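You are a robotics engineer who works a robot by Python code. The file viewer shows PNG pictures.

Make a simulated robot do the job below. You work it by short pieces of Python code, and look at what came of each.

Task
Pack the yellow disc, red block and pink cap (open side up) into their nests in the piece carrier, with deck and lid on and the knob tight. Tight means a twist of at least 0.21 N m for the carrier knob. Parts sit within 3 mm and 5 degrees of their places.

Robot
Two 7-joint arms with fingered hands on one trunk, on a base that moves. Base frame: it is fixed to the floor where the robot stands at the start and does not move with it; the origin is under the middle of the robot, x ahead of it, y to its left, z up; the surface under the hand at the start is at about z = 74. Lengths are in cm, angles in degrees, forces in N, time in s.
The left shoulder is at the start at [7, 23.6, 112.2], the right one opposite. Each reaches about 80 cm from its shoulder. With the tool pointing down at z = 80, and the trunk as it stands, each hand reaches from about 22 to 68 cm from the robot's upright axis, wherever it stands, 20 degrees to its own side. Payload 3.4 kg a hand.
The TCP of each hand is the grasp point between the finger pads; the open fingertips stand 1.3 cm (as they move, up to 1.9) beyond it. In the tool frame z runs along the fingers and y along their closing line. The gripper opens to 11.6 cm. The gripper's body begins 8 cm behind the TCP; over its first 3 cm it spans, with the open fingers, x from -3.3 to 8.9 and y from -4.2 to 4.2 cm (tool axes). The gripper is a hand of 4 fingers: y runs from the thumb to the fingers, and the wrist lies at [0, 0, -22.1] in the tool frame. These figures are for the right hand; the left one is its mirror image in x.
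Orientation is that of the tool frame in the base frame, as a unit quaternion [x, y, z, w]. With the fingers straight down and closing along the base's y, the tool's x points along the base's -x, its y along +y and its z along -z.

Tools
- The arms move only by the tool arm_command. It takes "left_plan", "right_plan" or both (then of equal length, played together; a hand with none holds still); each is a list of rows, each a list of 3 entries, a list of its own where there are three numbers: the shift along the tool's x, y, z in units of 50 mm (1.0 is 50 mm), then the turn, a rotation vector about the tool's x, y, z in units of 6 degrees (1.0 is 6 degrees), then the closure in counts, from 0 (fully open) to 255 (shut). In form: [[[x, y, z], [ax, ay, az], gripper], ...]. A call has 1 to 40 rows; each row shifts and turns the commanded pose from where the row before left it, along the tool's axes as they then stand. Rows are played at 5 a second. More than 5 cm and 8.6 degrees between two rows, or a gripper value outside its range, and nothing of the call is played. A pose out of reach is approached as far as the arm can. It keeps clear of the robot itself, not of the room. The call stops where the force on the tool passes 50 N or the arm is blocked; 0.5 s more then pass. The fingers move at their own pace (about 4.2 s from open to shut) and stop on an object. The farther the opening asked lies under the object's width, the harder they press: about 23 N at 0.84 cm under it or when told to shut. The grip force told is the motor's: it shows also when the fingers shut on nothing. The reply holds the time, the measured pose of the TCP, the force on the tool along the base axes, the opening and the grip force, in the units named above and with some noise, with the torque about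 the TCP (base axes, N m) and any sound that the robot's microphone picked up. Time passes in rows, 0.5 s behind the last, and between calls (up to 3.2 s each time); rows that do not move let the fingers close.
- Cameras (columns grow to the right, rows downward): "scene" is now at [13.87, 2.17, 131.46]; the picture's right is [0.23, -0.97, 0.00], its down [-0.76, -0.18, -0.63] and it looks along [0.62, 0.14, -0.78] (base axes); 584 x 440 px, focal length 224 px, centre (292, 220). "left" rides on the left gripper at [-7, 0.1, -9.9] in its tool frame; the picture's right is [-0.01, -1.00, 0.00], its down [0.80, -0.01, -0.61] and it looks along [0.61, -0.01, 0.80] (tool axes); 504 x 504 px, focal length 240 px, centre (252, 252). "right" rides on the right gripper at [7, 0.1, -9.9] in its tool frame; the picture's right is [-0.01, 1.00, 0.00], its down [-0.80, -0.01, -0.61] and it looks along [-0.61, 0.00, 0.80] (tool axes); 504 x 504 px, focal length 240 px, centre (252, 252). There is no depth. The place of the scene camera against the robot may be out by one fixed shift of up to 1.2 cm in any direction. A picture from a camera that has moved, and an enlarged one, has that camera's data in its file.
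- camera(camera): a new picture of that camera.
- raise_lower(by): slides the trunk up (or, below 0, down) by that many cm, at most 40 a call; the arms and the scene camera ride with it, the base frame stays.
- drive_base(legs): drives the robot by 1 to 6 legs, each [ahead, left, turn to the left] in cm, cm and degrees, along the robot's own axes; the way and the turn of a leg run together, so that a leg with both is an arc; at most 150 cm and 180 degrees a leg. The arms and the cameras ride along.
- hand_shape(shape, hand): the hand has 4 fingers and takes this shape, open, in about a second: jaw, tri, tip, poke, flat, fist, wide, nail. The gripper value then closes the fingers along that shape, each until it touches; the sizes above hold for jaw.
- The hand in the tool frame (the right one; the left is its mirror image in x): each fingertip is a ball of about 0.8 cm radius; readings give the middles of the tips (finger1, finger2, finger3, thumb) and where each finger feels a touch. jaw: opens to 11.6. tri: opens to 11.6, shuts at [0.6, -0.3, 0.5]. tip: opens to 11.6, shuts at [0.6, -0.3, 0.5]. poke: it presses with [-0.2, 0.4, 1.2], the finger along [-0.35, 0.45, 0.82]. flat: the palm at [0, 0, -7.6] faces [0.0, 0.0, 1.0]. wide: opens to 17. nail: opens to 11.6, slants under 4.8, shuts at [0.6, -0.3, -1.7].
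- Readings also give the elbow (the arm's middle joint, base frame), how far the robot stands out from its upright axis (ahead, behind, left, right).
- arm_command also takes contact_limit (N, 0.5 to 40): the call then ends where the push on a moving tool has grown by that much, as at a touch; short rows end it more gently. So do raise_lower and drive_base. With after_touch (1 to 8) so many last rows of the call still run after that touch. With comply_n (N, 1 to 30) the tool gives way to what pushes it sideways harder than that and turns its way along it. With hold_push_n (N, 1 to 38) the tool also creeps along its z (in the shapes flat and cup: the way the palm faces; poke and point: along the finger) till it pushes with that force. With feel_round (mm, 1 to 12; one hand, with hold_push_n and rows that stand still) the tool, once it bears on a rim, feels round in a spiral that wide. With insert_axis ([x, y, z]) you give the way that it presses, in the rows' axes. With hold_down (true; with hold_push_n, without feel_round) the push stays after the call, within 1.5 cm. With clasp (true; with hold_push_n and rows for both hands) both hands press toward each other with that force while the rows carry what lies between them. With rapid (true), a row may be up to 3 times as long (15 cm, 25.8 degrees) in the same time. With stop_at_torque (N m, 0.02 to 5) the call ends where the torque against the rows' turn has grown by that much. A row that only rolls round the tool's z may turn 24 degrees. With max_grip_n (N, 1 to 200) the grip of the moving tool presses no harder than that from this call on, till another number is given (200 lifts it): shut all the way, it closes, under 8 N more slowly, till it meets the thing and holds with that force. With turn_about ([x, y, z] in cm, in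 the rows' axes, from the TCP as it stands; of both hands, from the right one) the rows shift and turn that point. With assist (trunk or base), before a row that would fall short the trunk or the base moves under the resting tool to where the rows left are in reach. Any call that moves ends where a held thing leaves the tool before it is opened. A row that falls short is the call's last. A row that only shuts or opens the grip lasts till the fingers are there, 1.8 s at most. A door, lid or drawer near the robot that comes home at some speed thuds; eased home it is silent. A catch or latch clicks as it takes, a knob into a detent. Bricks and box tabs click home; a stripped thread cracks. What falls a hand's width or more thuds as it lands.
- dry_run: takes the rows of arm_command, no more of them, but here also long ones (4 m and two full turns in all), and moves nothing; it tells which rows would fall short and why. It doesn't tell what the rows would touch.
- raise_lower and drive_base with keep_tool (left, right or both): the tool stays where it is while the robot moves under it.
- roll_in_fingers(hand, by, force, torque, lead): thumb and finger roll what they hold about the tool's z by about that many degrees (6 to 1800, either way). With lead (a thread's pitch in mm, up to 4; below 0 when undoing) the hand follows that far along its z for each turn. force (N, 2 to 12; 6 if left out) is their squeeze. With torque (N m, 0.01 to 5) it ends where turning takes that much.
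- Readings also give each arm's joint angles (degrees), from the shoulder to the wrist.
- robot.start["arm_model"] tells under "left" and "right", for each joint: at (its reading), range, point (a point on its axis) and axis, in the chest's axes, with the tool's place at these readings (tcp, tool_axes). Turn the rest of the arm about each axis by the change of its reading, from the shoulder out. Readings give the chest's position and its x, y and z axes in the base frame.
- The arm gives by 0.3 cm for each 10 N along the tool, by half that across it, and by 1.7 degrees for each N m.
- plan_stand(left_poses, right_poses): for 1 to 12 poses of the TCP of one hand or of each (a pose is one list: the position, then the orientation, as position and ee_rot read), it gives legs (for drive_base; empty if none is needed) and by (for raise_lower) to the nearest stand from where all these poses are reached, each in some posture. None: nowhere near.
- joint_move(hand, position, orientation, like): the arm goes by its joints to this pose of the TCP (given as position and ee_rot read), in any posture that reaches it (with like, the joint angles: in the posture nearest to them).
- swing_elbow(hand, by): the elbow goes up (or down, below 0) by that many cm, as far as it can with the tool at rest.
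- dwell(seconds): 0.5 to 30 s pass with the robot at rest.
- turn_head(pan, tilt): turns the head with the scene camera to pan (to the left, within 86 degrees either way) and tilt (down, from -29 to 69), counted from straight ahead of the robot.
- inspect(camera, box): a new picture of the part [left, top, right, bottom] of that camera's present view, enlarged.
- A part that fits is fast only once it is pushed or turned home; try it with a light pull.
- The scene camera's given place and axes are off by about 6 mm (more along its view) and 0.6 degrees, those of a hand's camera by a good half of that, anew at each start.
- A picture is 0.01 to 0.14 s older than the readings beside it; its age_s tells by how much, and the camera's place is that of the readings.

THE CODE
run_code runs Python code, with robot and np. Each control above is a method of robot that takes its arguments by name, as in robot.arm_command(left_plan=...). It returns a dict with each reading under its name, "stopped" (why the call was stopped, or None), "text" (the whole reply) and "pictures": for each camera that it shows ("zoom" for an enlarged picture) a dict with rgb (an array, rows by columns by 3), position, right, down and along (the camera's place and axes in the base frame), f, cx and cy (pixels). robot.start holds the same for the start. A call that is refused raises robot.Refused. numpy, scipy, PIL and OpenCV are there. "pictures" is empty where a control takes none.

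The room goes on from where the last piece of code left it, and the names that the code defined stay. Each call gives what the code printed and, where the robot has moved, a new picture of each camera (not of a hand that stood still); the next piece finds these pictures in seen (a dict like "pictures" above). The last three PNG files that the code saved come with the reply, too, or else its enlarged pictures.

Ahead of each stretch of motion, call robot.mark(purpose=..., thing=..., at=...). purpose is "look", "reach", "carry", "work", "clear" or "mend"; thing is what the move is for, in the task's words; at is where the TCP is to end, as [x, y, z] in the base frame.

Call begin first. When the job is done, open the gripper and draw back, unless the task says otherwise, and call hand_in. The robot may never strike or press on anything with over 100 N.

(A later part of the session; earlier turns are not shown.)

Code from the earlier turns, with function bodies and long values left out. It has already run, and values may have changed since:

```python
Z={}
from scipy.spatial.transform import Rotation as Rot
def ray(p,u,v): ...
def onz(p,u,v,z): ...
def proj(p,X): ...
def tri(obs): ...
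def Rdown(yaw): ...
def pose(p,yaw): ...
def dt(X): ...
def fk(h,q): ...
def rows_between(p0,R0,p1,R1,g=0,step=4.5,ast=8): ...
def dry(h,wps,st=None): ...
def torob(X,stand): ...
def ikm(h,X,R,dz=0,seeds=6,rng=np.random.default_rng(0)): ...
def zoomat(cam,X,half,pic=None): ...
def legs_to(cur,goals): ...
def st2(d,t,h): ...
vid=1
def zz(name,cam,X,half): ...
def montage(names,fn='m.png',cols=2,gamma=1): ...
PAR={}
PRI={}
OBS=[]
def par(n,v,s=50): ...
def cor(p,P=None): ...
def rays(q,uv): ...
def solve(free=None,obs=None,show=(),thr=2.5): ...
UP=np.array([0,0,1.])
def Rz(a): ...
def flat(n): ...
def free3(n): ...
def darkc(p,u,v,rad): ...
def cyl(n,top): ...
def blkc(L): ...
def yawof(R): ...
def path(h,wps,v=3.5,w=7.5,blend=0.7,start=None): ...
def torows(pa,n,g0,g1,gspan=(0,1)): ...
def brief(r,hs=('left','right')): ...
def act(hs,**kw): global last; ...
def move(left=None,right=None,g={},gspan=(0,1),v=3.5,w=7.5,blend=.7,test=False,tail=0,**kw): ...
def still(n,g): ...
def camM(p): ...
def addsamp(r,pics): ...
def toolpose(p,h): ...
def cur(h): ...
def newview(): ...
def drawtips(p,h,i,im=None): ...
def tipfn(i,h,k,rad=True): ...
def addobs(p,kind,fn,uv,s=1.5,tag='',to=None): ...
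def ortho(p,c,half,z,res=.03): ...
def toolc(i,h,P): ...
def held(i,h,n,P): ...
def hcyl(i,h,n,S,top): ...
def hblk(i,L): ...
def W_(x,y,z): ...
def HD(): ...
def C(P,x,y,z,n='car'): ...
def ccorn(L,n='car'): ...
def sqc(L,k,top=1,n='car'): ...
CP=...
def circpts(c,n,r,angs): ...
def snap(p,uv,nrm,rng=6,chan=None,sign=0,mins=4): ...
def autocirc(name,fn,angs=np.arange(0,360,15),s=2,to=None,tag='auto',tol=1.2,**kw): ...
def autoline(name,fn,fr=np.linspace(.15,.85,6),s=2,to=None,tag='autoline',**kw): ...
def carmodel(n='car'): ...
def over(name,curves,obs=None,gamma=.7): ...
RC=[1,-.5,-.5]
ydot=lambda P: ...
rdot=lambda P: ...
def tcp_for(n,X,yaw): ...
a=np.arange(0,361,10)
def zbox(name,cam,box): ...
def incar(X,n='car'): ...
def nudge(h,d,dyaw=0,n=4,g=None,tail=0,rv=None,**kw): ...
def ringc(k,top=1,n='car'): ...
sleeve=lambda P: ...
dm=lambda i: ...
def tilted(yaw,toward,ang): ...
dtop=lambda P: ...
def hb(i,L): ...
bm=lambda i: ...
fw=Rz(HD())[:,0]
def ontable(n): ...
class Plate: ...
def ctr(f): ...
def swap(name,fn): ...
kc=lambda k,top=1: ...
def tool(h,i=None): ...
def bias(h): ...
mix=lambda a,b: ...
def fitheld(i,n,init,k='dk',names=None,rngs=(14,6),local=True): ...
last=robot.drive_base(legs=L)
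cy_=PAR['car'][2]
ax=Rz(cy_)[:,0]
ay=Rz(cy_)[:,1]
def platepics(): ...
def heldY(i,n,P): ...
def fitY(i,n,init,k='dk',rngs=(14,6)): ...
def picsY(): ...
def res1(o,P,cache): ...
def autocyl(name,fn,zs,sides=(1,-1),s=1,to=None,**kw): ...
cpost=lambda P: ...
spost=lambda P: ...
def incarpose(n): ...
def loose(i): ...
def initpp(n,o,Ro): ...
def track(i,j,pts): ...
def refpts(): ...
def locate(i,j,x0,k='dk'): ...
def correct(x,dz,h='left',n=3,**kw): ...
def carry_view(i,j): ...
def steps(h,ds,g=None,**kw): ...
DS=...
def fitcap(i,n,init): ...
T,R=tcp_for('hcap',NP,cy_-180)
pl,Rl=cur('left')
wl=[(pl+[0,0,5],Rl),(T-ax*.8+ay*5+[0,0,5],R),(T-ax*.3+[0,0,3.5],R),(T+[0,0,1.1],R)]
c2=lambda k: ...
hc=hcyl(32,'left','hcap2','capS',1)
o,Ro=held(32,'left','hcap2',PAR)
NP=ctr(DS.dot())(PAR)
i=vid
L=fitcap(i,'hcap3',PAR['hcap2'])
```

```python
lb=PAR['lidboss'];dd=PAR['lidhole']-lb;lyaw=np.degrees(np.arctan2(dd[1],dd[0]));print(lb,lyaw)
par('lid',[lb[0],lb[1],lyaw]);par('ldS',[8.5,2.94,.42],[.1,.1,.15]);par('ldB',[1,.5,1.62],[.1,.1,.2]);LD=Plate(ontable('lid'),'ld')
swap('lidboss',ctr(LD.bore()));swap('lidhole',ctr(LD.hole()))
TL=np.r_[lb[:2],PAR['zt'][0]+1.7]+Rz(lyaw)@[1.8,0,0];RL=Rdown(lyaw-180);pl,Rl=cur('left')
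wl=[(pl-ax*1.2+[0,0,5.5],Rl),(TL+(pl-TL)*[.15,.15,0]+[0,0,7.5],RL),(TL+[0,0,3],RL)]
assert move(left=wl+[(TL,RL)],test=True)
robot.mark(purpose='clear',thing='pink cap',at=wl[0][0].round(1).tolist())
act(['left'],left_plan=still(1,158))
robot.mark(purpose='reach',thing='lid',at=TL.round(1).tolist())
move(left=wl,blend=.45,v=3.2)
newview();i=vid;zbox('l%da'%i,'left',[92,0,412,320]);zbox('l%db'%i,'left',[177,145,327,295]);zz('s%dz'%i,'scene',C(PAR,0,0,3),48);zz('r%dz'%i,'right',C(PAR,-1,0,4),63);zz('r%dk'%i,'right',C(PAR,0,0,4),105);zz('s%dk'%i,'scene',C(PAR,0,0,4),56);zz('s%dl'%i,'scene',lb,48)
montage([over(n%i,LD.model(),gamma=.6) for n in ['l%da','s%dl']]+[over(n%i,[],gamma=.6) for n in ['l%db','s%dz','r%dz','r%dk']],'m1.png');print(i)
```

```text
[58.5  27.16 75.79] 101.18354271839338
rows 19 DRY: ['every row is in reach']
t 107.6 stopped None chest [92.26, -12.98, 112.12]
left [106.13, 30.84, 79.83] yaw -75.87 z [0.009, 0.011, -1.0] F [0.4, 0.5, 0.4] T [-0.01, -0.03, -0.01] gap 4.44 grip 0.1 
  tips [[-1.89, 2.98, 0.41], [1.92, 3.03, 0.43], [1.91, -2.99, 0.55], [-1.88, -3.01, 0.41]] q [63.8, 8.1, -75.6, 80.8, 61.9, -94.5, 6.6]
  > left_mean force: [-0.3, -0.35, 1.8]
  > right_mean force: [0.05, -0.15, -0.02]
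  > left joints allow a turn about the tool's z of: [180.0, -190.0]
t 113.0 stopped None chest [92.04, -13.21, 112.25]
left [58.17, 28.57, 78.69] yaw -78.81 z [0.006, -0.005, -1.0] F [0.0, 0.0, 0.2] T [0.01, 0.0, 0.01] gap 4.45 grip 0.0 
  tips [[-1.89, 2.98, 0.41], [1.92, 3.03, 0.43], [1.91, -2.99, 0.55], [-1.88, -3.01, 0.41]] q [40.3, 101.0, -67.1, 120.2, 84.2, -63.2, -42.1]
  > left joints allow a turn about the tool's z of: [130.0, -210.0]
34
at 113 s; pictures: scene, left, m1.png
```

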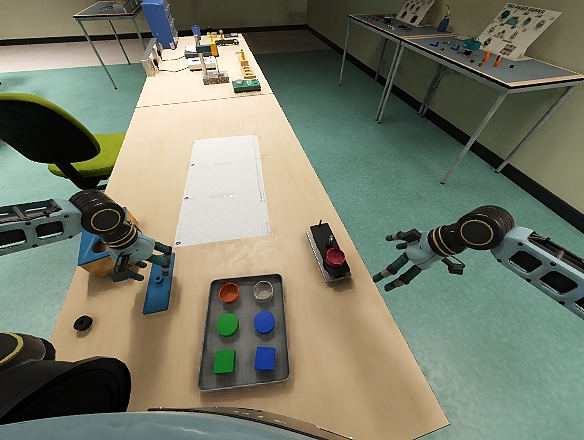

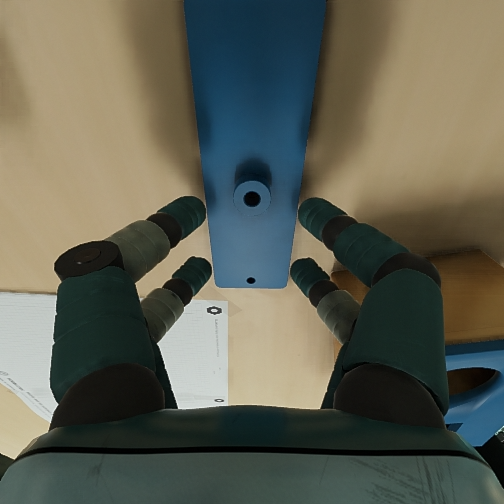

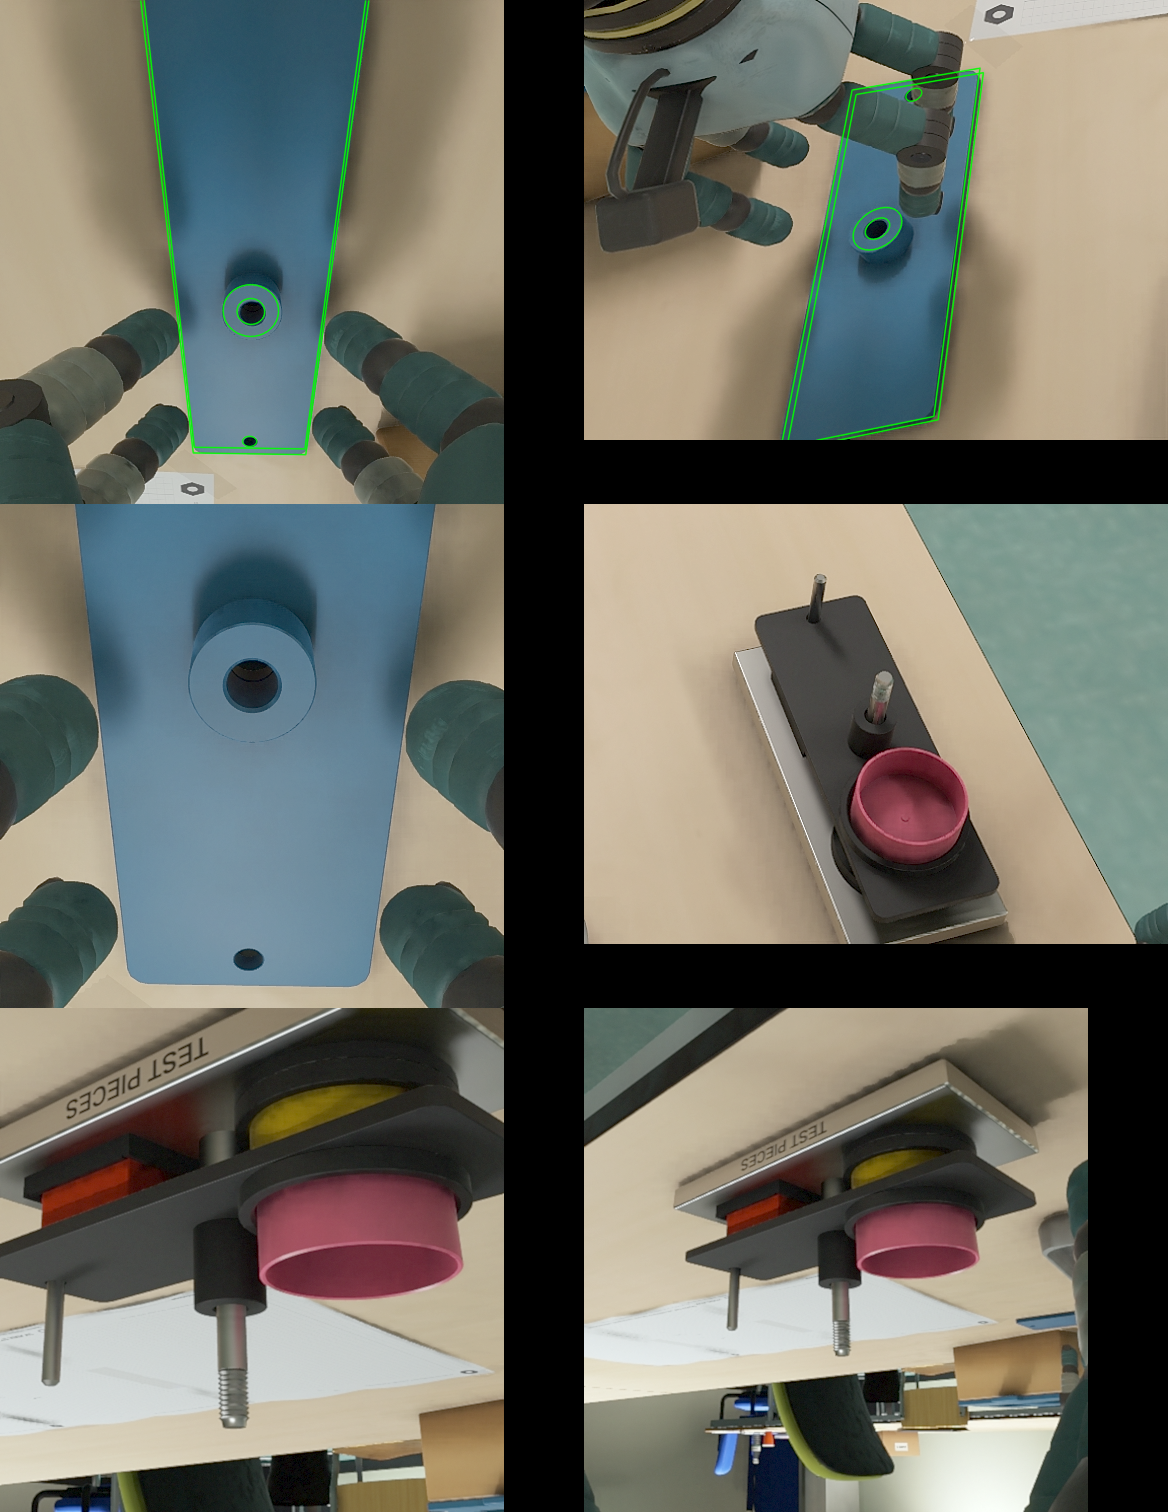

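```python
OBS[:]=[o for o in OBS if not(o[5]=='r32z:' and o[1]=='circ')]
par(('v',34,'right'),np.zeros(6),[.1,.1,.1,.2,.2,.2])
addobs('l34b','circ',LD.boss(),[(188.5,178),(316.5,180),(252.5,118),(252.5,238.5)]);addobs('l34b','circ',LD.bore(),[(223,182),(282,182),(252.5,153.5),(252.5,209)]);addobs('l34b','pt',ctr(LD.hole()),(248.5,455.5))
autoline('l34b',LD.edge([(1,.8,1),(1,-.8,1)]),rng=8)
for sy in (1,-1): autoline('l34a',LD.edge([(-.9,sy,1),(0,sy,1)]));autoline('l34b',LD.edge([(.2,sy,1),(.9,sy,1)]),rng=8)
addobs('s34l','pt',ctr(LD.bore()),(292.5,230));autoline('s34l',LD.edge([(-.9,1,1),(0,1,1)]));addobs('s34l','pt',flat('H1'),darkc(Z['s34l'],415,15,19),1)
for n,d_ in dict(s34z=dict(top=(301,172),stop=(236.5,73.5)),r34z=dict(top=(234.5,417.5),stop=(50.5,377))).items():
    for k,uv in d_.items(): addobs(n,'pt',c2(k),uv,1.2,k)
addobs('s34z','pt',ccorn([(1,1),(-1,-1)],'car2'),[(150.5,147.5),(423,409.5)],1.5);addobs('r34k','pt',ccorn([(1,-1),(-1,-1),(-1,1)],'car2'),[(90,198.5),(363.5,75),(453,144)],1.5);addobs('r34z','pt',flat('H1'),(466.5,363.5),1)
par('cseat',[-4.17,.05,2.68,0,0,0],[1,1,1,5,5,.01])
def capseat(P): 
    R=Rz(P['car2'][2])@Rot.from_rotvec(np.radians(P['cseat'][3:])).as_matrix();return C(P,*P['cseat'][:3],'car2')+R[:,2]*P['capS'][1],R[:,2],P['capS'][0]
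solve()
print(autocirc('s34z',capseat,angs=np.arange(-10,165,12),chan=RC,sign=-1,rng=8),autocirc('r34z',capseat,angs=np.arange(110,240,12),chan=RC,sign=-1,rng=8),autocyl('r34z',capseat,np.linspace(-1.1,-.2,4),chan=RC,rng=6,s=2))
addobs('r34z','circ',capseat,[(355,235)],2)
solve(show=['car2','cseat','dseat2','lid','ldS','ldB'])
lyaw=PAR['lid'][2];TL=np.r_[PAR['lid'][:2],PAR['zt'][0]+1.7]+Rz(lyaw)@[1.83,0,0];RL=Rdown(lyaw-180);b_=bias('left');print(TL,tool('left')[0],b_)
move(left=[(TL+b_-.3*(TL-tool('left')[0])*[1,1,0],RL)],v=1.2,contact_limit=4)
newview();i=vid;zbox('l%da'%i,'left',[92,0,412,320]);zbox('l%db'%i,'left',[167,160,337,330])
par('boreI',.45,.05);Dh,Lh=fitY(i,'hl%d'%i,[-1.83,0,1.7,0,0,0],k='ld')
montage([over(n%i,Dh.model(),Lh) for n in ['l%da','l%db']],'m1.png');print(i)
```

```text
rms 0.48 bad [('r32z:', [0.0, -3.0, 0.0, -1.0]), ('l34b:autoline', [1.0, 1.0, 1.0, 1.0, -5.0, -4.0]), ('l34b:autoline', [-1.0, -1.0, -1.0, -1.0, 7.0, 4.0])]
15 10 8
rms 0.47 bad [('r32z:', [0.0, -3.0, 0.0, -1.0]), ('l34b:autoline', [1.0, 1.0, 1.0, 1.0, -5.0, -4.0]), ('l34b:autoline', [-1.0, -1.0, -1.0, -1.0, 7.0, 4.0])]
car2 [105.02  34.82 104.28] +- [0.03 0.04 0.1 ]
cseat [-4.22 -0.05  2.8   0.25  0.07 -0.  ] +- [0.04 0.04 0.05 0.67 0.73 0.01]
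dseat2 [ 0.03  0.04  2.25 -0.07 -0.05 -0.03] +- [0.02 0.02 0.04 0.28 0.15 0.16]
lid [ 58.48  27.15 101.12] +- [0.03 0.03 0.14]
ldS [8.49 2.95 0.42] +- [0.05 0.02 0.05]
ldB [1.09 0.5  1.67] +- [0.01 0.01 0.06]
[58.13 28.95 75.82] [58.22 28.61 78.59] [-0.03  0.05  0.01]
t 114.7 stopped None chest [92.04, -13.21, 112.25]
left [58.06, 29.08, 75.91] yaw -78.72 z [-0.005, 0.004, -1.0] F [0.2, -0.3, 0.1] T [0.06, 0.01, 0.02] gap 4.45 grip 0.1 
  tips [[-1.89, 2.98, 0.41], [1.92, 3.03, 0.43], [1.91, -2.99, 0.55], [-1.88, -3.01, 0.41]] q [38.2, 97.3, -68.6, 117.2, 80.4, -60.5, -40.7]
  > left joints allow a turn about the tool's z of: [130.0, -210.0]
rms 0.82 bad []
rms 0.73 bad []
hl35 [-1.83 -0.08  1.82  0.41 -0.04  0.06] +- [0.01 0.01 0.02 0.36 0.09 0.1 ]
35
at 115 s; pictures: scene, left, m1.png
```

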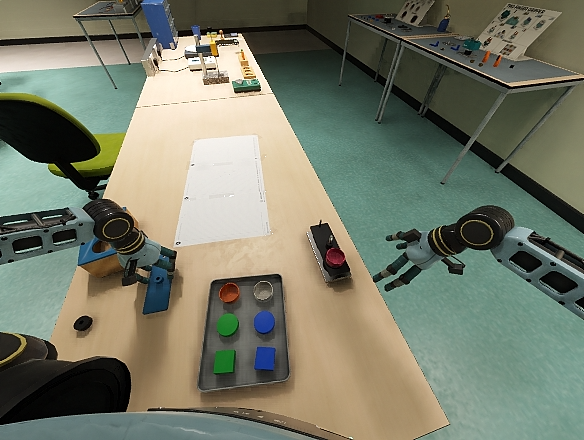

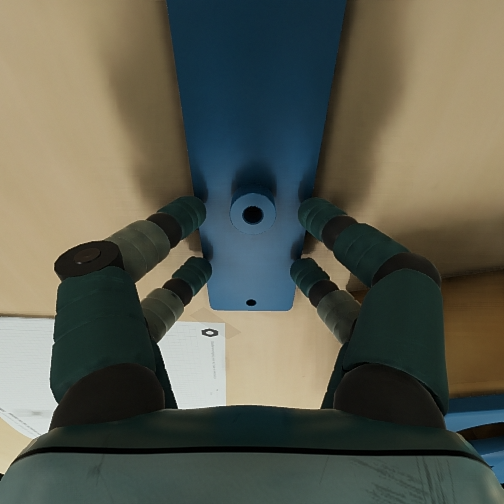

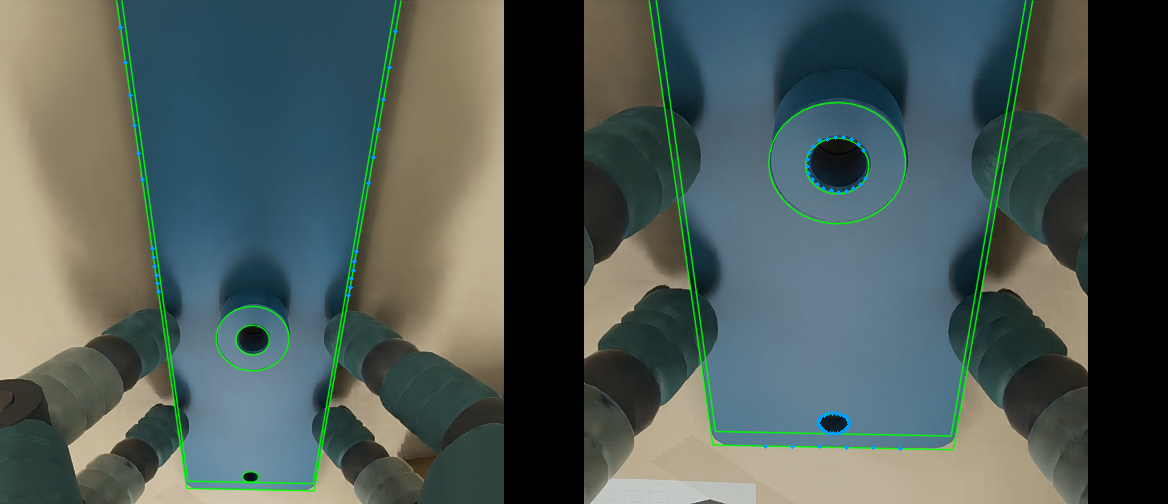

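```python
act(['left'],left_plan=[[[0,0,.02],[0,0,0],255]]+still(4,255),max_grip_n=8)
robot.mark(purpose='carry',thing='lid',at=C(PAR,1.9,0,4.9+1.8).round(1).tolist())
newview();i=vid;zbox('l%da'%i,'left',[92,0,412,320]);zbox('l%db'%i,'left',[167,160,337,330])
Dh,Lh=fitY(i,'hl%d'%i,PAR['hl35'],k='ld')
montage([over(n%i,Dh.model(),Lh) for n in ['l%da','l%db']],'m1.png');print(i)
```

```text
t 116.2 stopped None chest [92.06, -13.23, 112.25]
left [58.05, 29.04, 75.85] yaw -78.72 z [-0.006, 0.002, -1.0] F [-0.6, 0.3, 2.8] T [0.03, 0.01, 0.0] gap 2.33 grip 0.2 
  tips [[-1.93, 2.69, 0.43], [1.93, 1.51, 0.41], [1.84, -1.15, 0.34], [-1.94, -1.94, 0.42]] q [38.1, 97.1, -68.6, 117.0, 80.3, -60.6, -40.7]
  > left_mean force: [-0.21, -0.1, 1.62]
  > left_touch: [-, -, [1.65, -1.3, 1.36], -]
  > right_mean force: [0.05, -0.04, 0.01]
  > left joints allow a turn about the tool's z of: [130.0, -210.0]
rms 0.87 bad []
rms 0.88 bad []
hl36 [-1.84 -0.05  1.74 -0.12 -0.1  -0.06] +- [0.02 0.01 0.02 0.35 0.09 0.1 ]
36
at 116 s; pictures: scene, left, m1.png
```

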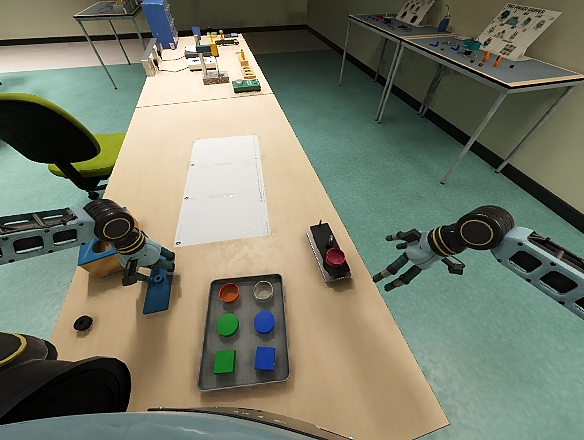

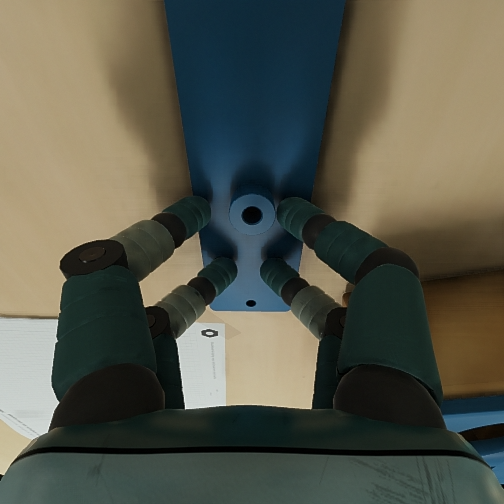

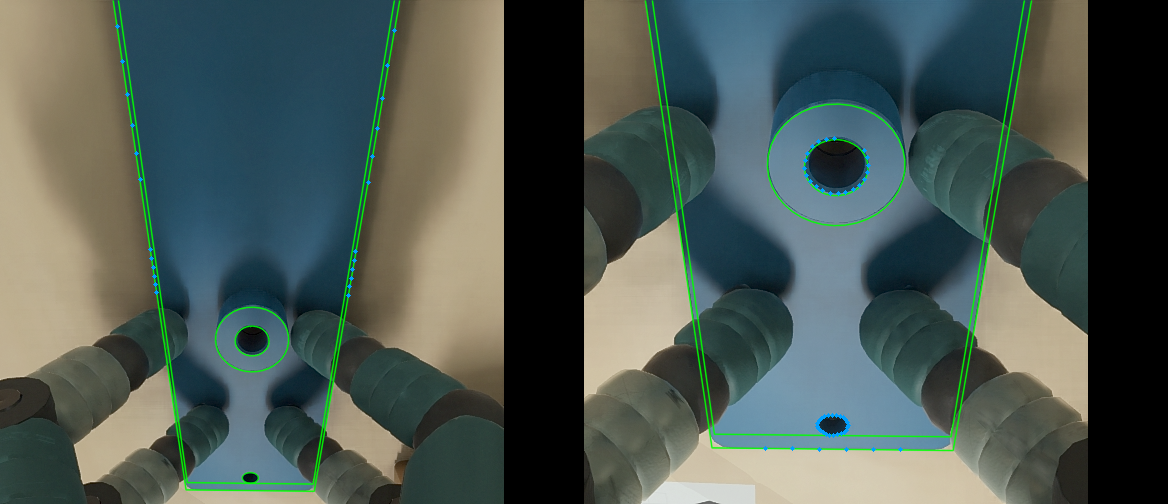

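```python
robot.mark(purpose='reach',thing='lid',at=TL.round(1).tolist())
act(['left'],left_plan=[[[0,0,-.016],[0,0,0],255]]+still(11,255),max_grip_n=8)
newview();i=vid;zbox('l%da'%i,'left',[92,0,412,320]);zbox('l%db'%i,'left',[167,160,337,330])
Dh,Lh=fitY(i,'hl%d'%i,PAR['hl35'],k='ld')
montage([over(n%i,Dh.model(),Lh) for n in ['l%da','l%db']],'m1.png');print(i)
```

```text
t 118.7 stopped None chest [92.04, -13.22, 112.25]
left [58.11, 28.99, 76.0] yaw -78.72 z [-0.005, 0.004, -1.0] F [0.2, 0.1, 1.0] T [0.03, 0.04, -0.01] gap 1.03 grip 8.0 
  tips [[-1.91, 1.63, 0.37], [1.89, 0.47, 0.5], [1.89, -0.62, 0.51], [-1.95, -1.61, 0.37]] q [38.1, 97.3, -68.6, 117.2, 80.3, -60.5, -40.8]
  > left_mean force: [-0.08, -0.11, 1.55]
  > left_touch: [[-1.9, 1.19, 0.45], -, -, [-1.87, -0.91, 0.43]]
  > right_mean force: [-0.1, -0.07, 0.08]
  > left joints allow a turn about the tool's z of: [130.0, -210.0]
rms 0.98 bad []
rms 0.85 bad []
hl37 [-1.83  0.05  1.82 -0.19 -0.21  0.23] +- [0.02 0.01 0.02 0.35 0.09 0.1 ]
37
at 119 s; pictures: scene, left, m1.png
```

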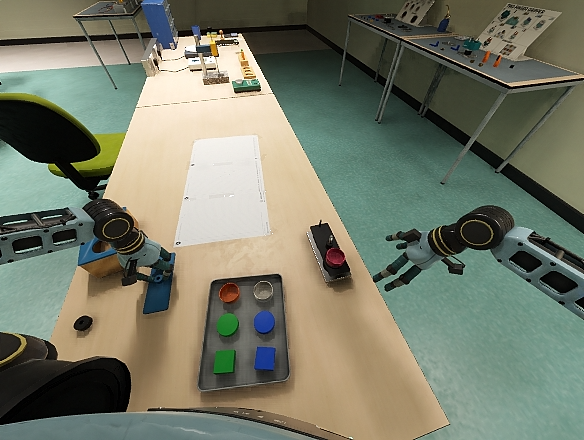

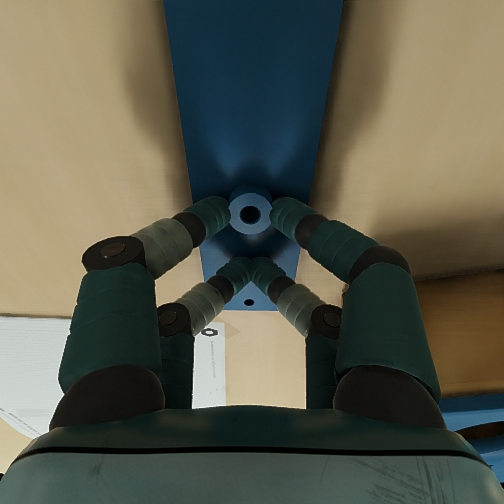

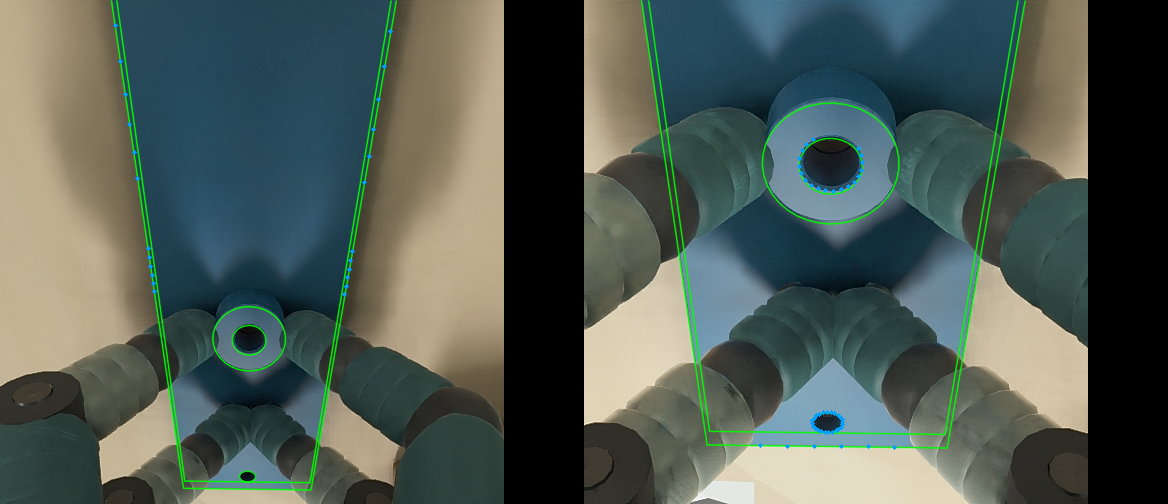

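```python
PAR['car'][:]=PAR['car2'];cy_=PAR['car'][2]
T,R=tcp_for('hl37',CP['top'](PAR)+[0,0,.55],cy_-180);pl,Rl=cur('left')
m1=pl+(T-pl)*.45+fw*3;m1[2]=85.5;m2=T-(T-pl)*.04;m2[2]=T[2]+1.3
wl=[(pl+[0,0,3.5],Rl),(m1,R),(m2,R),(T,R)];print(T)
robot.mark(purpose='carry',thing='lid',at=(T-[0,0,3.65]).round(1).tolist())
move(left=wl,v=3,blend=.5,tail=1)
i=picsY();Dh,Lh=fitY(i,'hl%d'%i,PAR['hl37'],k='ld');initpp('tmp',*heldY(i,'hl%d'%i,PAR))
Dp,L=locate(i,34,PAR['tmp'].copy(),k='ld')
montage([over(n%i,carmodel()[:1]+carmodel()[5:]+Dp.model(),L,gamma=.6) for n in ['s%dz','r%dz','r%dk']]+[over('l%db'%i,Dh.model(),Lh)],'m1.png');print(i)
```

```text
[104.53  36.58  85.85]
t 123.9 stopped None chest [92.1, -13.0, 112.25]
left [104.13, 36.74, 86.14] yaw -75.21 z [-0.006, 0.005, -1.0] F [0.4, -0.5, 0.0] T [-0.03, 0.01, 0.01] gap 0.99 grip 7.7 
  tips [[-1.91, 1.63, 0.37], [1.89, 0.47, 0.5], [1.89, -0.62, 0.51], [-1.95, -1.61, 0.37]] q [71.5, 8.2, -70.2, 72.0, 66.5, -99.8, -2.3]
  > left_touch: [[-1.89, 1.26, 0.42], -, -, [-1.93, -0.91, 0.33]]
  > left joints allow a turn about the tool's z of: [170.0, -190.0]
rms 1.04 bad []
rms 0.95 bad []
hl38 [-1.87  0.07  1.81 -0.36 -0.35  1.12] +- [0.02 0.01 0.02 0.34 0.09 0.1 ]
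by readings [ 0.29  0.05  8.74 -0.07 -0.04 -0.57]
tracked 5
rms 0.6 bad []
rms 0.57 bad []
rms 0.57 bad []
pp38 [ 0.2   0.12  8.77 -0.12 -0.11 -0.5 ] +- [0.03 0.03 0.03 0.37 0.14 0.18]
38
at 124 s; pictures: scene, left, m1.png
```

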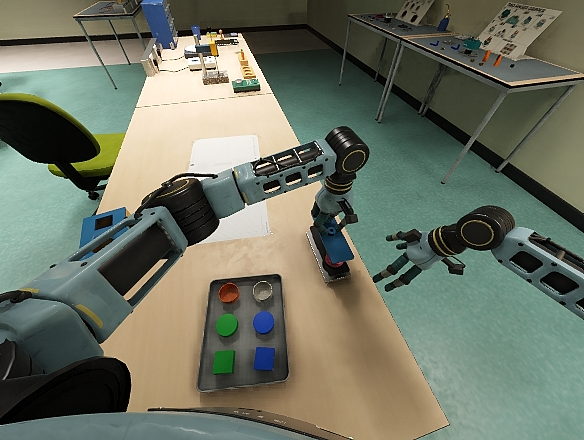

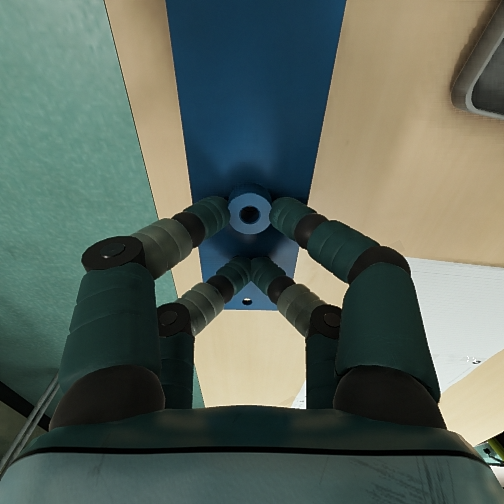

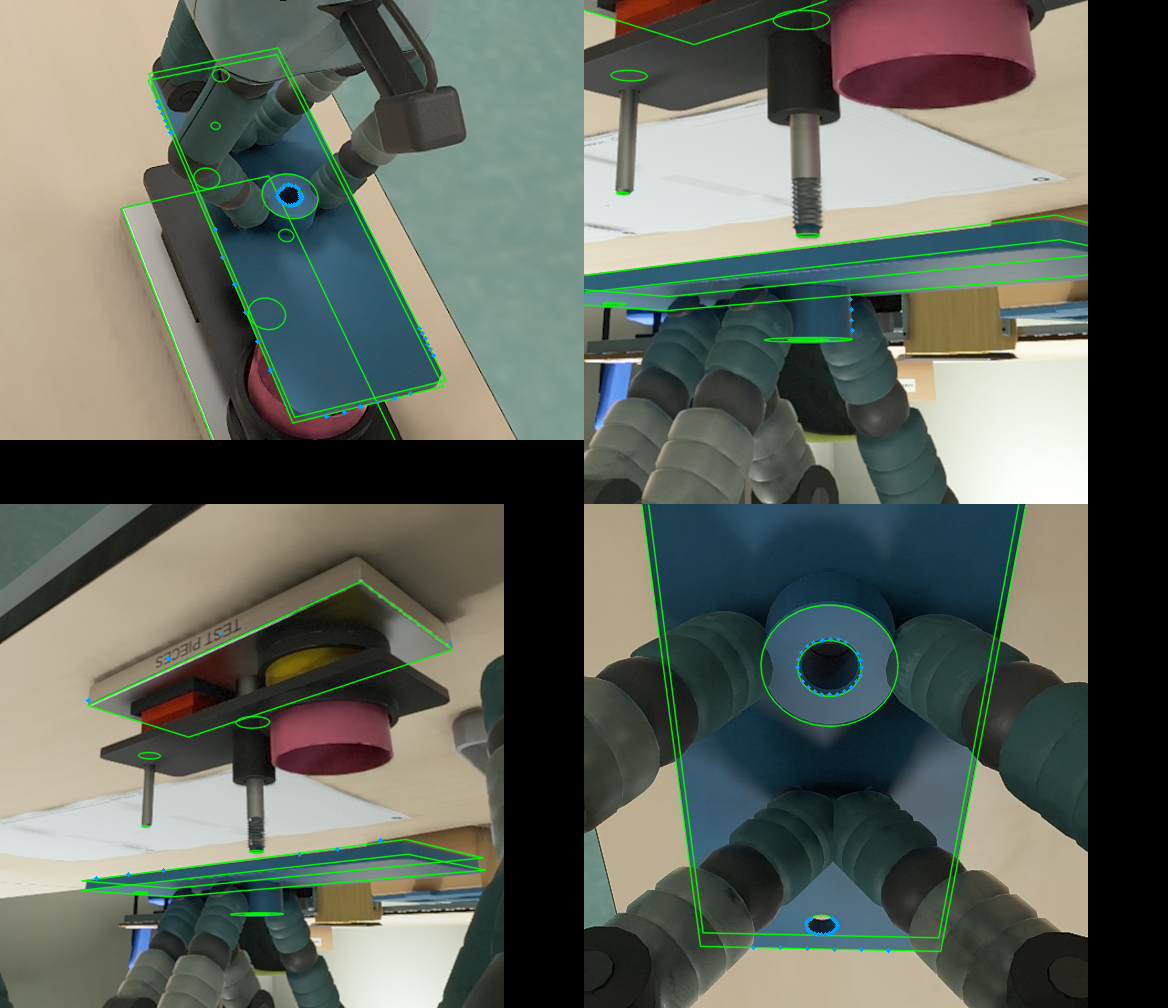

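```python
correct(PAR['pp38']*[.85,.85,1,0,0,1],-.5,n=3,tail=1)
i=picsY();initpp('tmp',*heldY(i,'hl38',PAR));Dp,L=locate(i,38,PAR['tmp']*[.5,.5,1,1,1,1],k='ld')
x=PAR['pp%d'%i]
if np.hypot(*x[:2])<.13:
    lat=-(ax*x[0]+ay*(x[1]+.03))*.8
    steps('left',[lat/2+[0,0,-.1],lat/2+[0,0,-.15]]+[[0,0,-(x[2]-.25-4.85)/11]]*11,contact_limit=4)
    i=picsY();Dh,Lh=fitY(i,'hl%d'%i,PAR['hl38'],k='ld');initpp('tmp',*heldY(i,'hl%d'%i,PAR));Dp,L=locate(i,38,PAR['tmp']*[.3,.3,1,1,1,1],k='ld')
montage([over(n%i,carmodel()[:1]+carmodel()[5:]+Dp.model(),L,gamma=.6) for n in ['s%dz','r%dz']]+[over('r%dk'%i,[]),over('l%db'%i,[])],'m1.png');print(i)
```

```text
t 124.9 stopped None chest [92.11, -13.0, 112.25]
left [104.5, 36.69, 85.3] yaw -75.21 z [-0.006, 0.005, -1.0] F [0.6, 0.4, -1.0] T [-0.01, 0.02, -0.01] gap 0.99 grip 8.3 
  tips [[-1.91, 1.63, 0.37], [1.89, 0.47, 0.5], [1.89, -0.62, 0.51], [-1.95, -1.61, 0.37]] q [70.8, 8.0, -70.6, 71.9, 66.0, -99.1, -2.1]
  > left_touch: [[-1.95, 1.25, 0.35], -, -, [-1.86, -0.95, 0.49]]
  > left joints allow a turn about the tool's z of: [170.0, -190.0]
moved [ 0.15 -0.33 -0.61] asked [ 0.13 -0.15 -0.5 ]
by readings [-0.07 -0.02  8.13 -0.05 -0.07 -0.54]
tracked 8
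rms 0.21 bad []
rms 0.41 bad []
rms 0.31 bad []
pp39 [-0.06  0.01  8.04 -0.05  0.15 -0.62] +- [0.02 0.02 0.02 0.37 0.14 0.18]
t 128.2 stopped stopped in row 13 (left hand): the force on the tool changed by as much as was asked; the commanded pose now lies on the row's line, as far along as the tool got chest [92.09, -13.02, 112.24]
left [104.44, 36.8, 82.34] yaw -74.89 z [-0.008, 0.003, -1.0] F [-0.2, 0.1, 1.0] T [0.01, -0.01, -0.01] gap 0.91 grip 7.8 
  tips [[-1.91, 1.79, 0.5], [1.85, 0.56, 0.5], [1.89, -0.62, 0.51], [-1.85, -1.52, 0.37]] q [68.2, 7.6, -71.9, 70.0, 64.1, -96.0, -2.9]
  > left_touch: [[-1.96, 1.19, 0.52], -, -, [-1.91, -0.96, 0.42]]
  > left joints allow a turn about the tool's z of: [170.0, -200.0]
  > stopped in row 13 (left hand): the force on the tool changed by as much as was asked; the commanded pose now lies on the row's line, as far along as the tool got
moved [-0.02  0.08 -3.1 ] asked [ 0.02  0.06 -3.19]
rms 0.85 bad []
rms 0.92 bad []
hl40 [-1.94  0.07  1.81  0.63 -0.3   1.  ] +- [0.02 0.01 0.02 0.35 0.09 0.1 ]
by readings [-0.05 -0.03  5.04  1.07  0.01 -0.08]
tracked 6
rms 0.18 bad []
rms 0.49 bad []
rms 0.51 bad []
pp40 [-0.04 -0.02  5.04  0.93  0.22 -0.14] +- [0.03 0.03 0.03 0.38 0.16 0.18]
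40
at 128 s; pictures: scene, left, m1.png
```

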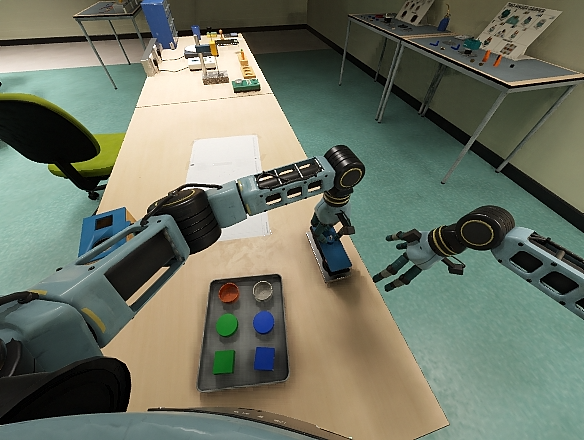

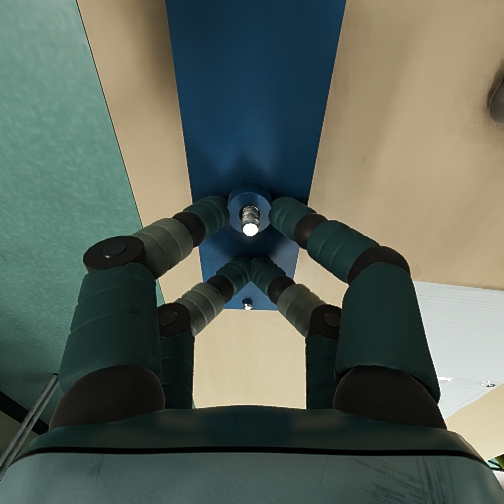

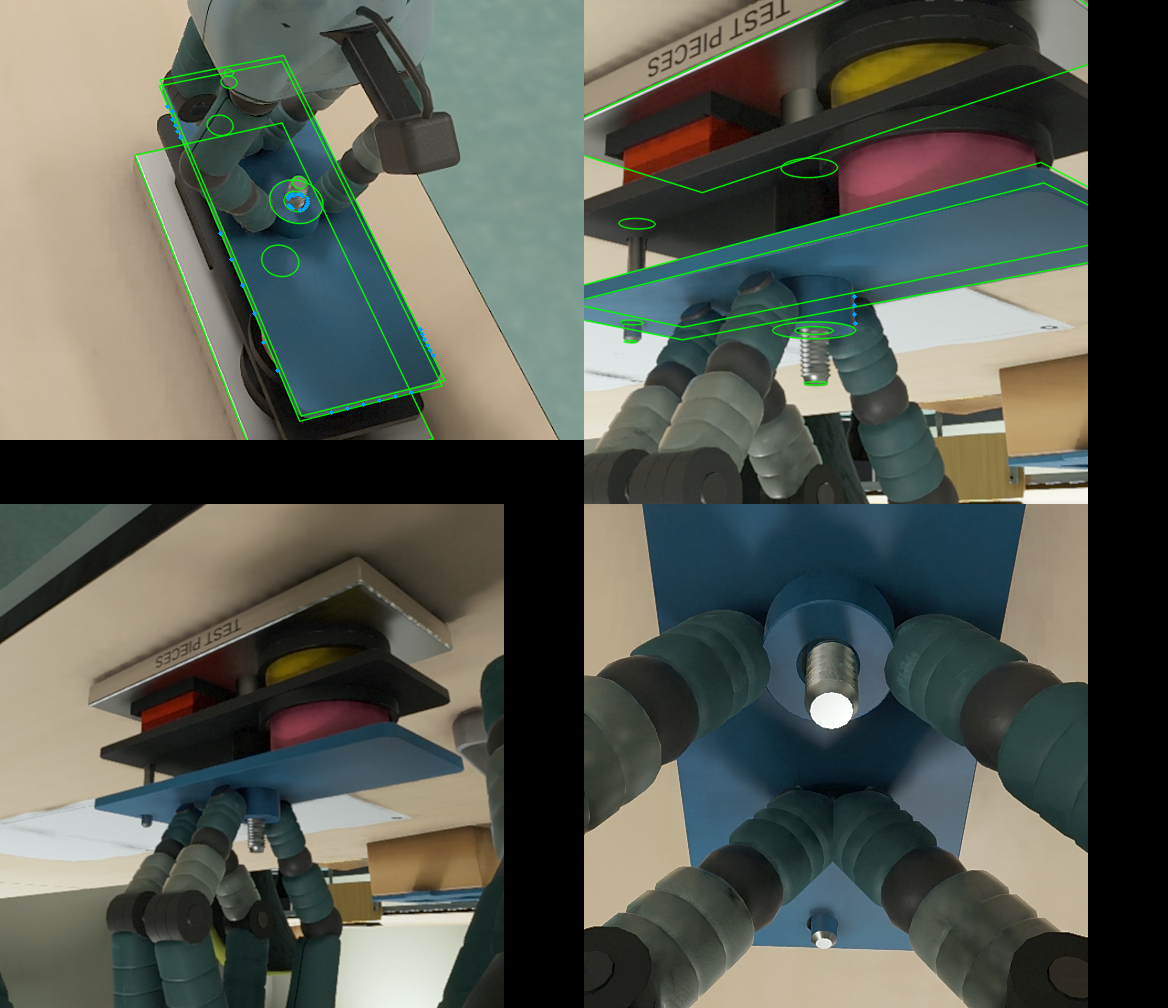

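```python
kn=PAR['knob'].copy();TK=np.r_[kn[:2],PAR['zt'][0]+1.47];RK=Rdown(-10);pl,Rl=cur('left');print(kn,PAR['knR'])
wl=[(pl+[0,0,4.8],Rl),((pl+TK)/2*[1,1,0]+fw*3+[0,0,86],Rdown(-42)),(TK+(pl-TK)*[.08,.08,0]+[0,0,8],RK),(TK+[0,0,3],RK)]
assert move(left=wl+[(TK,RK)],test=True)
robot.mark(purpose='clear',thing='lid',at=wl[0][0].round(1).tolist())
act(['left'],left_plan=still(1,183))
robot.mark(purpose='reach',thing='knob',at=TK.round(1).tolist())
move(left=wl,blend=.4,v=3.6)
newview();i=vid;zbox('l%db'%i,'left',[187,150,317,280]);zz('s%dz'%i,'scene',C(PAR,0,0,4),48);zz('r%dz'%i,'right',C(PAR,-1,0,4),63);zz('r%dk'%i,'right',C(PAR,0,0,4),105);zz('s%dk'%i,'scene',C(PAR,0,0,4),56)
Dp,L=locate(i,34,[0,0,4.95,0,0,0],k='ld')
montage([over('l%db'%i,[circpts(*kc(0,1)(PAR),a),circpts(*kc(0,0)(PAR),a)],gamma=.5)]+[over(n%i,[],gamma=.5) for n in ['l%db','s%dz','r%dz']],'m1.png');print(i)
```

```text
[44.5  16.3  75.79] [1.61 0.49]
rows 24 DRY: ['every row is in reach']
t 129.5 stopped None chest [92.11, -13.02, 112.25]
left [104.43, 36.84, 82.26] yaw -74.73 z [-0.008, 0.003, -1.0] F [-0.5, 0.0, -0.5] T [0.03, 0.0, 0.03] gap 3.33 grip 0.1 
  tips [[-1.88, 2.57, 0.35], [1.91, 2.5, 0.49], [1.88, -2.56, 0.44], [-1.84, -2.43, 0.45]] q [68.2, 7.5, -72.0, 69.7, 64.0, -95.9, -3.0]
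  > left_mean force: [-0.73, -0.31, 0.45]
  > right_mean force: [0.01, 0.18, 0.06]
  > left joints allow a turn about the tool's z of: [170.0, -200.0]
t 135.2 stopped None chest [91.93, -13.15, 112.16]
left [44.46, 16.54, 78.42] yaw -10.33 z [0.004, -0.004, -1.0] F [-0.2, 0.3, 0.0] T [0.0, 0.0, -0.02] gap 3.29 grip 0.1 
  tips [[-1.92, 2.5, 0.44], [1.91, 2.5, 0.49], [1.88, -2.56, 0.44], [-1.84, -2.43, 0.45]] q [46.2, 127.7, -92.7, 120.5, 96.1, -44.5, -6.5]
  > left joints allow a turn about the tool's z of: [160.0, -180.0]
tracked 6
rms 0.35 bad []
rms 0.29 bad []
rms 0.3 bad []
pp41 [ 0.   -0.04  5.01 -0.14 -0.12  0.12] +- [0.03 0.03 0.03 0.38 0.16 0.18]
41
at 135 s; pictures: scene, left, m1.png
```

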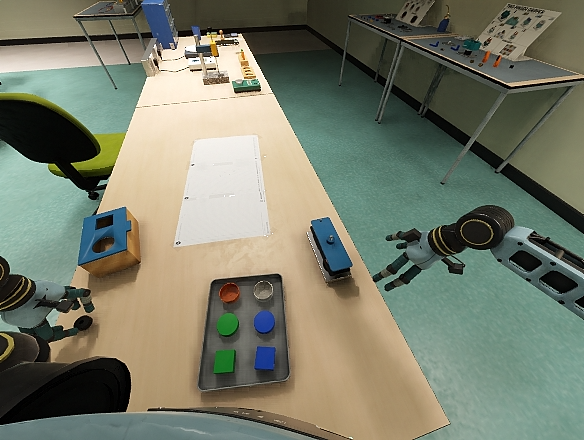

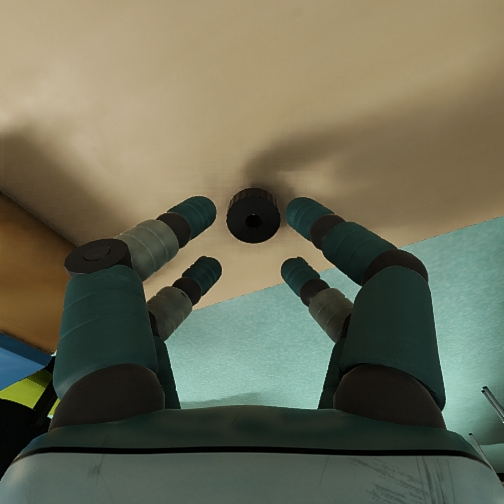

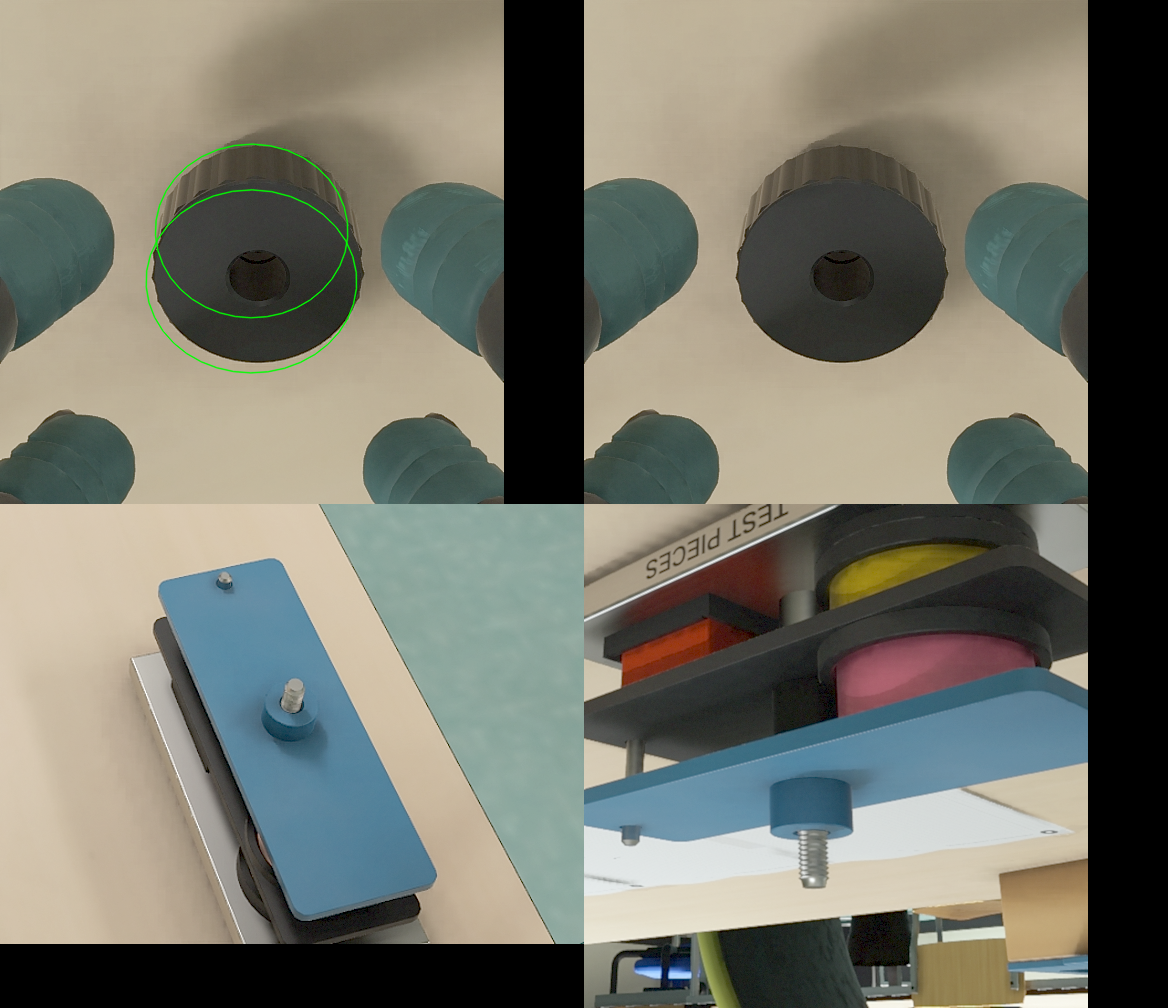

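```python
par('knB',.3,.5)
addobs('l41b','circ',kc(0),[(152.5,270),(363.5,271),(258,362.5),(258,178)],2);addobs('l41b','circ',kc(1),[(226,277),(290.5,277),(258,249)],2)
kb=lambda P:(np.r_[P['knob'][:2],P['zt']+P['knB']],UP,P['knR'][0]);addobs('l41b','circ',kb,[(258,145)],2);addobs('l12n','circ',kb,[(252,194)],2)
solve(show=['knob','knR','knB','zt'])
TK=np.r_[PAR['knob'][:2],PAR['zt'][0]+1.47];b_=bias('left');print(tool('left')[0],b_)
move(left=[(TK+b_-.4*(TK-tool('left')[0])*[1,1,0],RK)],v=1.2,contact_limit=4)
def hk(i,n,z,k=0):
    def f(P): o,R=held(i,'left',n,P);return o+R[:,2]*z(P),R[:,2],P['knR'][k]
    return f
ztop=lambda P:P['knob'][2]-P['zt'][0];zbot=lambda P:P['knB'][0]
def fitknob(i,n,init,sig=(.3,.3,.15,1,1,.01),full=False):
    nm='l%dn'%i;zbox(nm,'left',[197,180,307,290]);par(n,init,sig);y0=yawof(cur('left')[1])
    for rg in (14,5):
        L=[];autocirc(nm,hk(i,n,ztop),angs=y0+(np.arange(85,280,10) if full else np.r_[np.arange(80,125,7),np.arange(170,195,7),np.arange(238,285,7)]),rng=rg,tol=2.5,to=L,s=1.5,sign=1,mins=1.5)
        autocirc(nm,hk(i,n,zbot),angs=y0+np.array([-70,-63,-8,0,8,63,70]),rng=rg,to=L,s=2.5,sign=1,mins=1.5)
        solve(free=[n],obs=L,show=[n] if rg==5 else [])
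    return over(nm,[circpts(*hk(i,n,z,k)(PAR),a) for z,k in [(ztop,0),(ztop,1),(zbot,0)]],L,gamma=.45)
newview();i=vid;im=fitknob(i,'hk%d'%i,[0,0,1.47,0,0,0],full=True);montage([im,over('l%dn'%i,[],gamma=.45)],'m1.png');print(i)
```

```text
rms 0.47 bad [('r32z:', [0.0, -3.0, 0.0, -1.0]), ('l34b:autoline', [1.0, 1.0, 1.0, 1.0, -5.0, -4.0]), ('l34b:autoline', [-1.0, -1.0, -1.0, -1.0, 7.0, 4.0])]
knob [44.53 16.28 75.78] +- [0.03 0.04 0.06]
knR [1.61 0.49] +- [0.01 0.02]
knB [0.4] +- [0.06]
zt [74.12] +- [0.05]
[44.39 16.44 78.3 ] [ 0.06 -0.08 -0.05]
t 136.9 stopped None chest [91.92, -13.14, 112.16]
left [44.47, 16.44, 75.66] yaw -9.76 z [0.006, 0.001, -1.0] F [-0.3, -0.4, -0.2] T [0.01, -0.01, 0.02] gap 3.29 grip 0.0 
  tips [[-1.92, 2.5, 0.44], [1.91, 2.5, 0.49], [1.88, -2.56, 0.44], [-1.84, -2.43, 0.45]] q [45.2, 123.6, -95.9, 118.5, 93.0, -40.0, -3.5]
  > left joints allow a turn about the tool's z of: [170.0, -170.0]
rms 0.46 bad []
rms 0.32 bad []
hk42 [ 0.1  -0.15  1.58 -0.17 -0.05  0.  ] +- [0.03 0.01 0.03 0.64 0.75 0.01]
42
at 137 s; pictures: scene, left, m1.png
```

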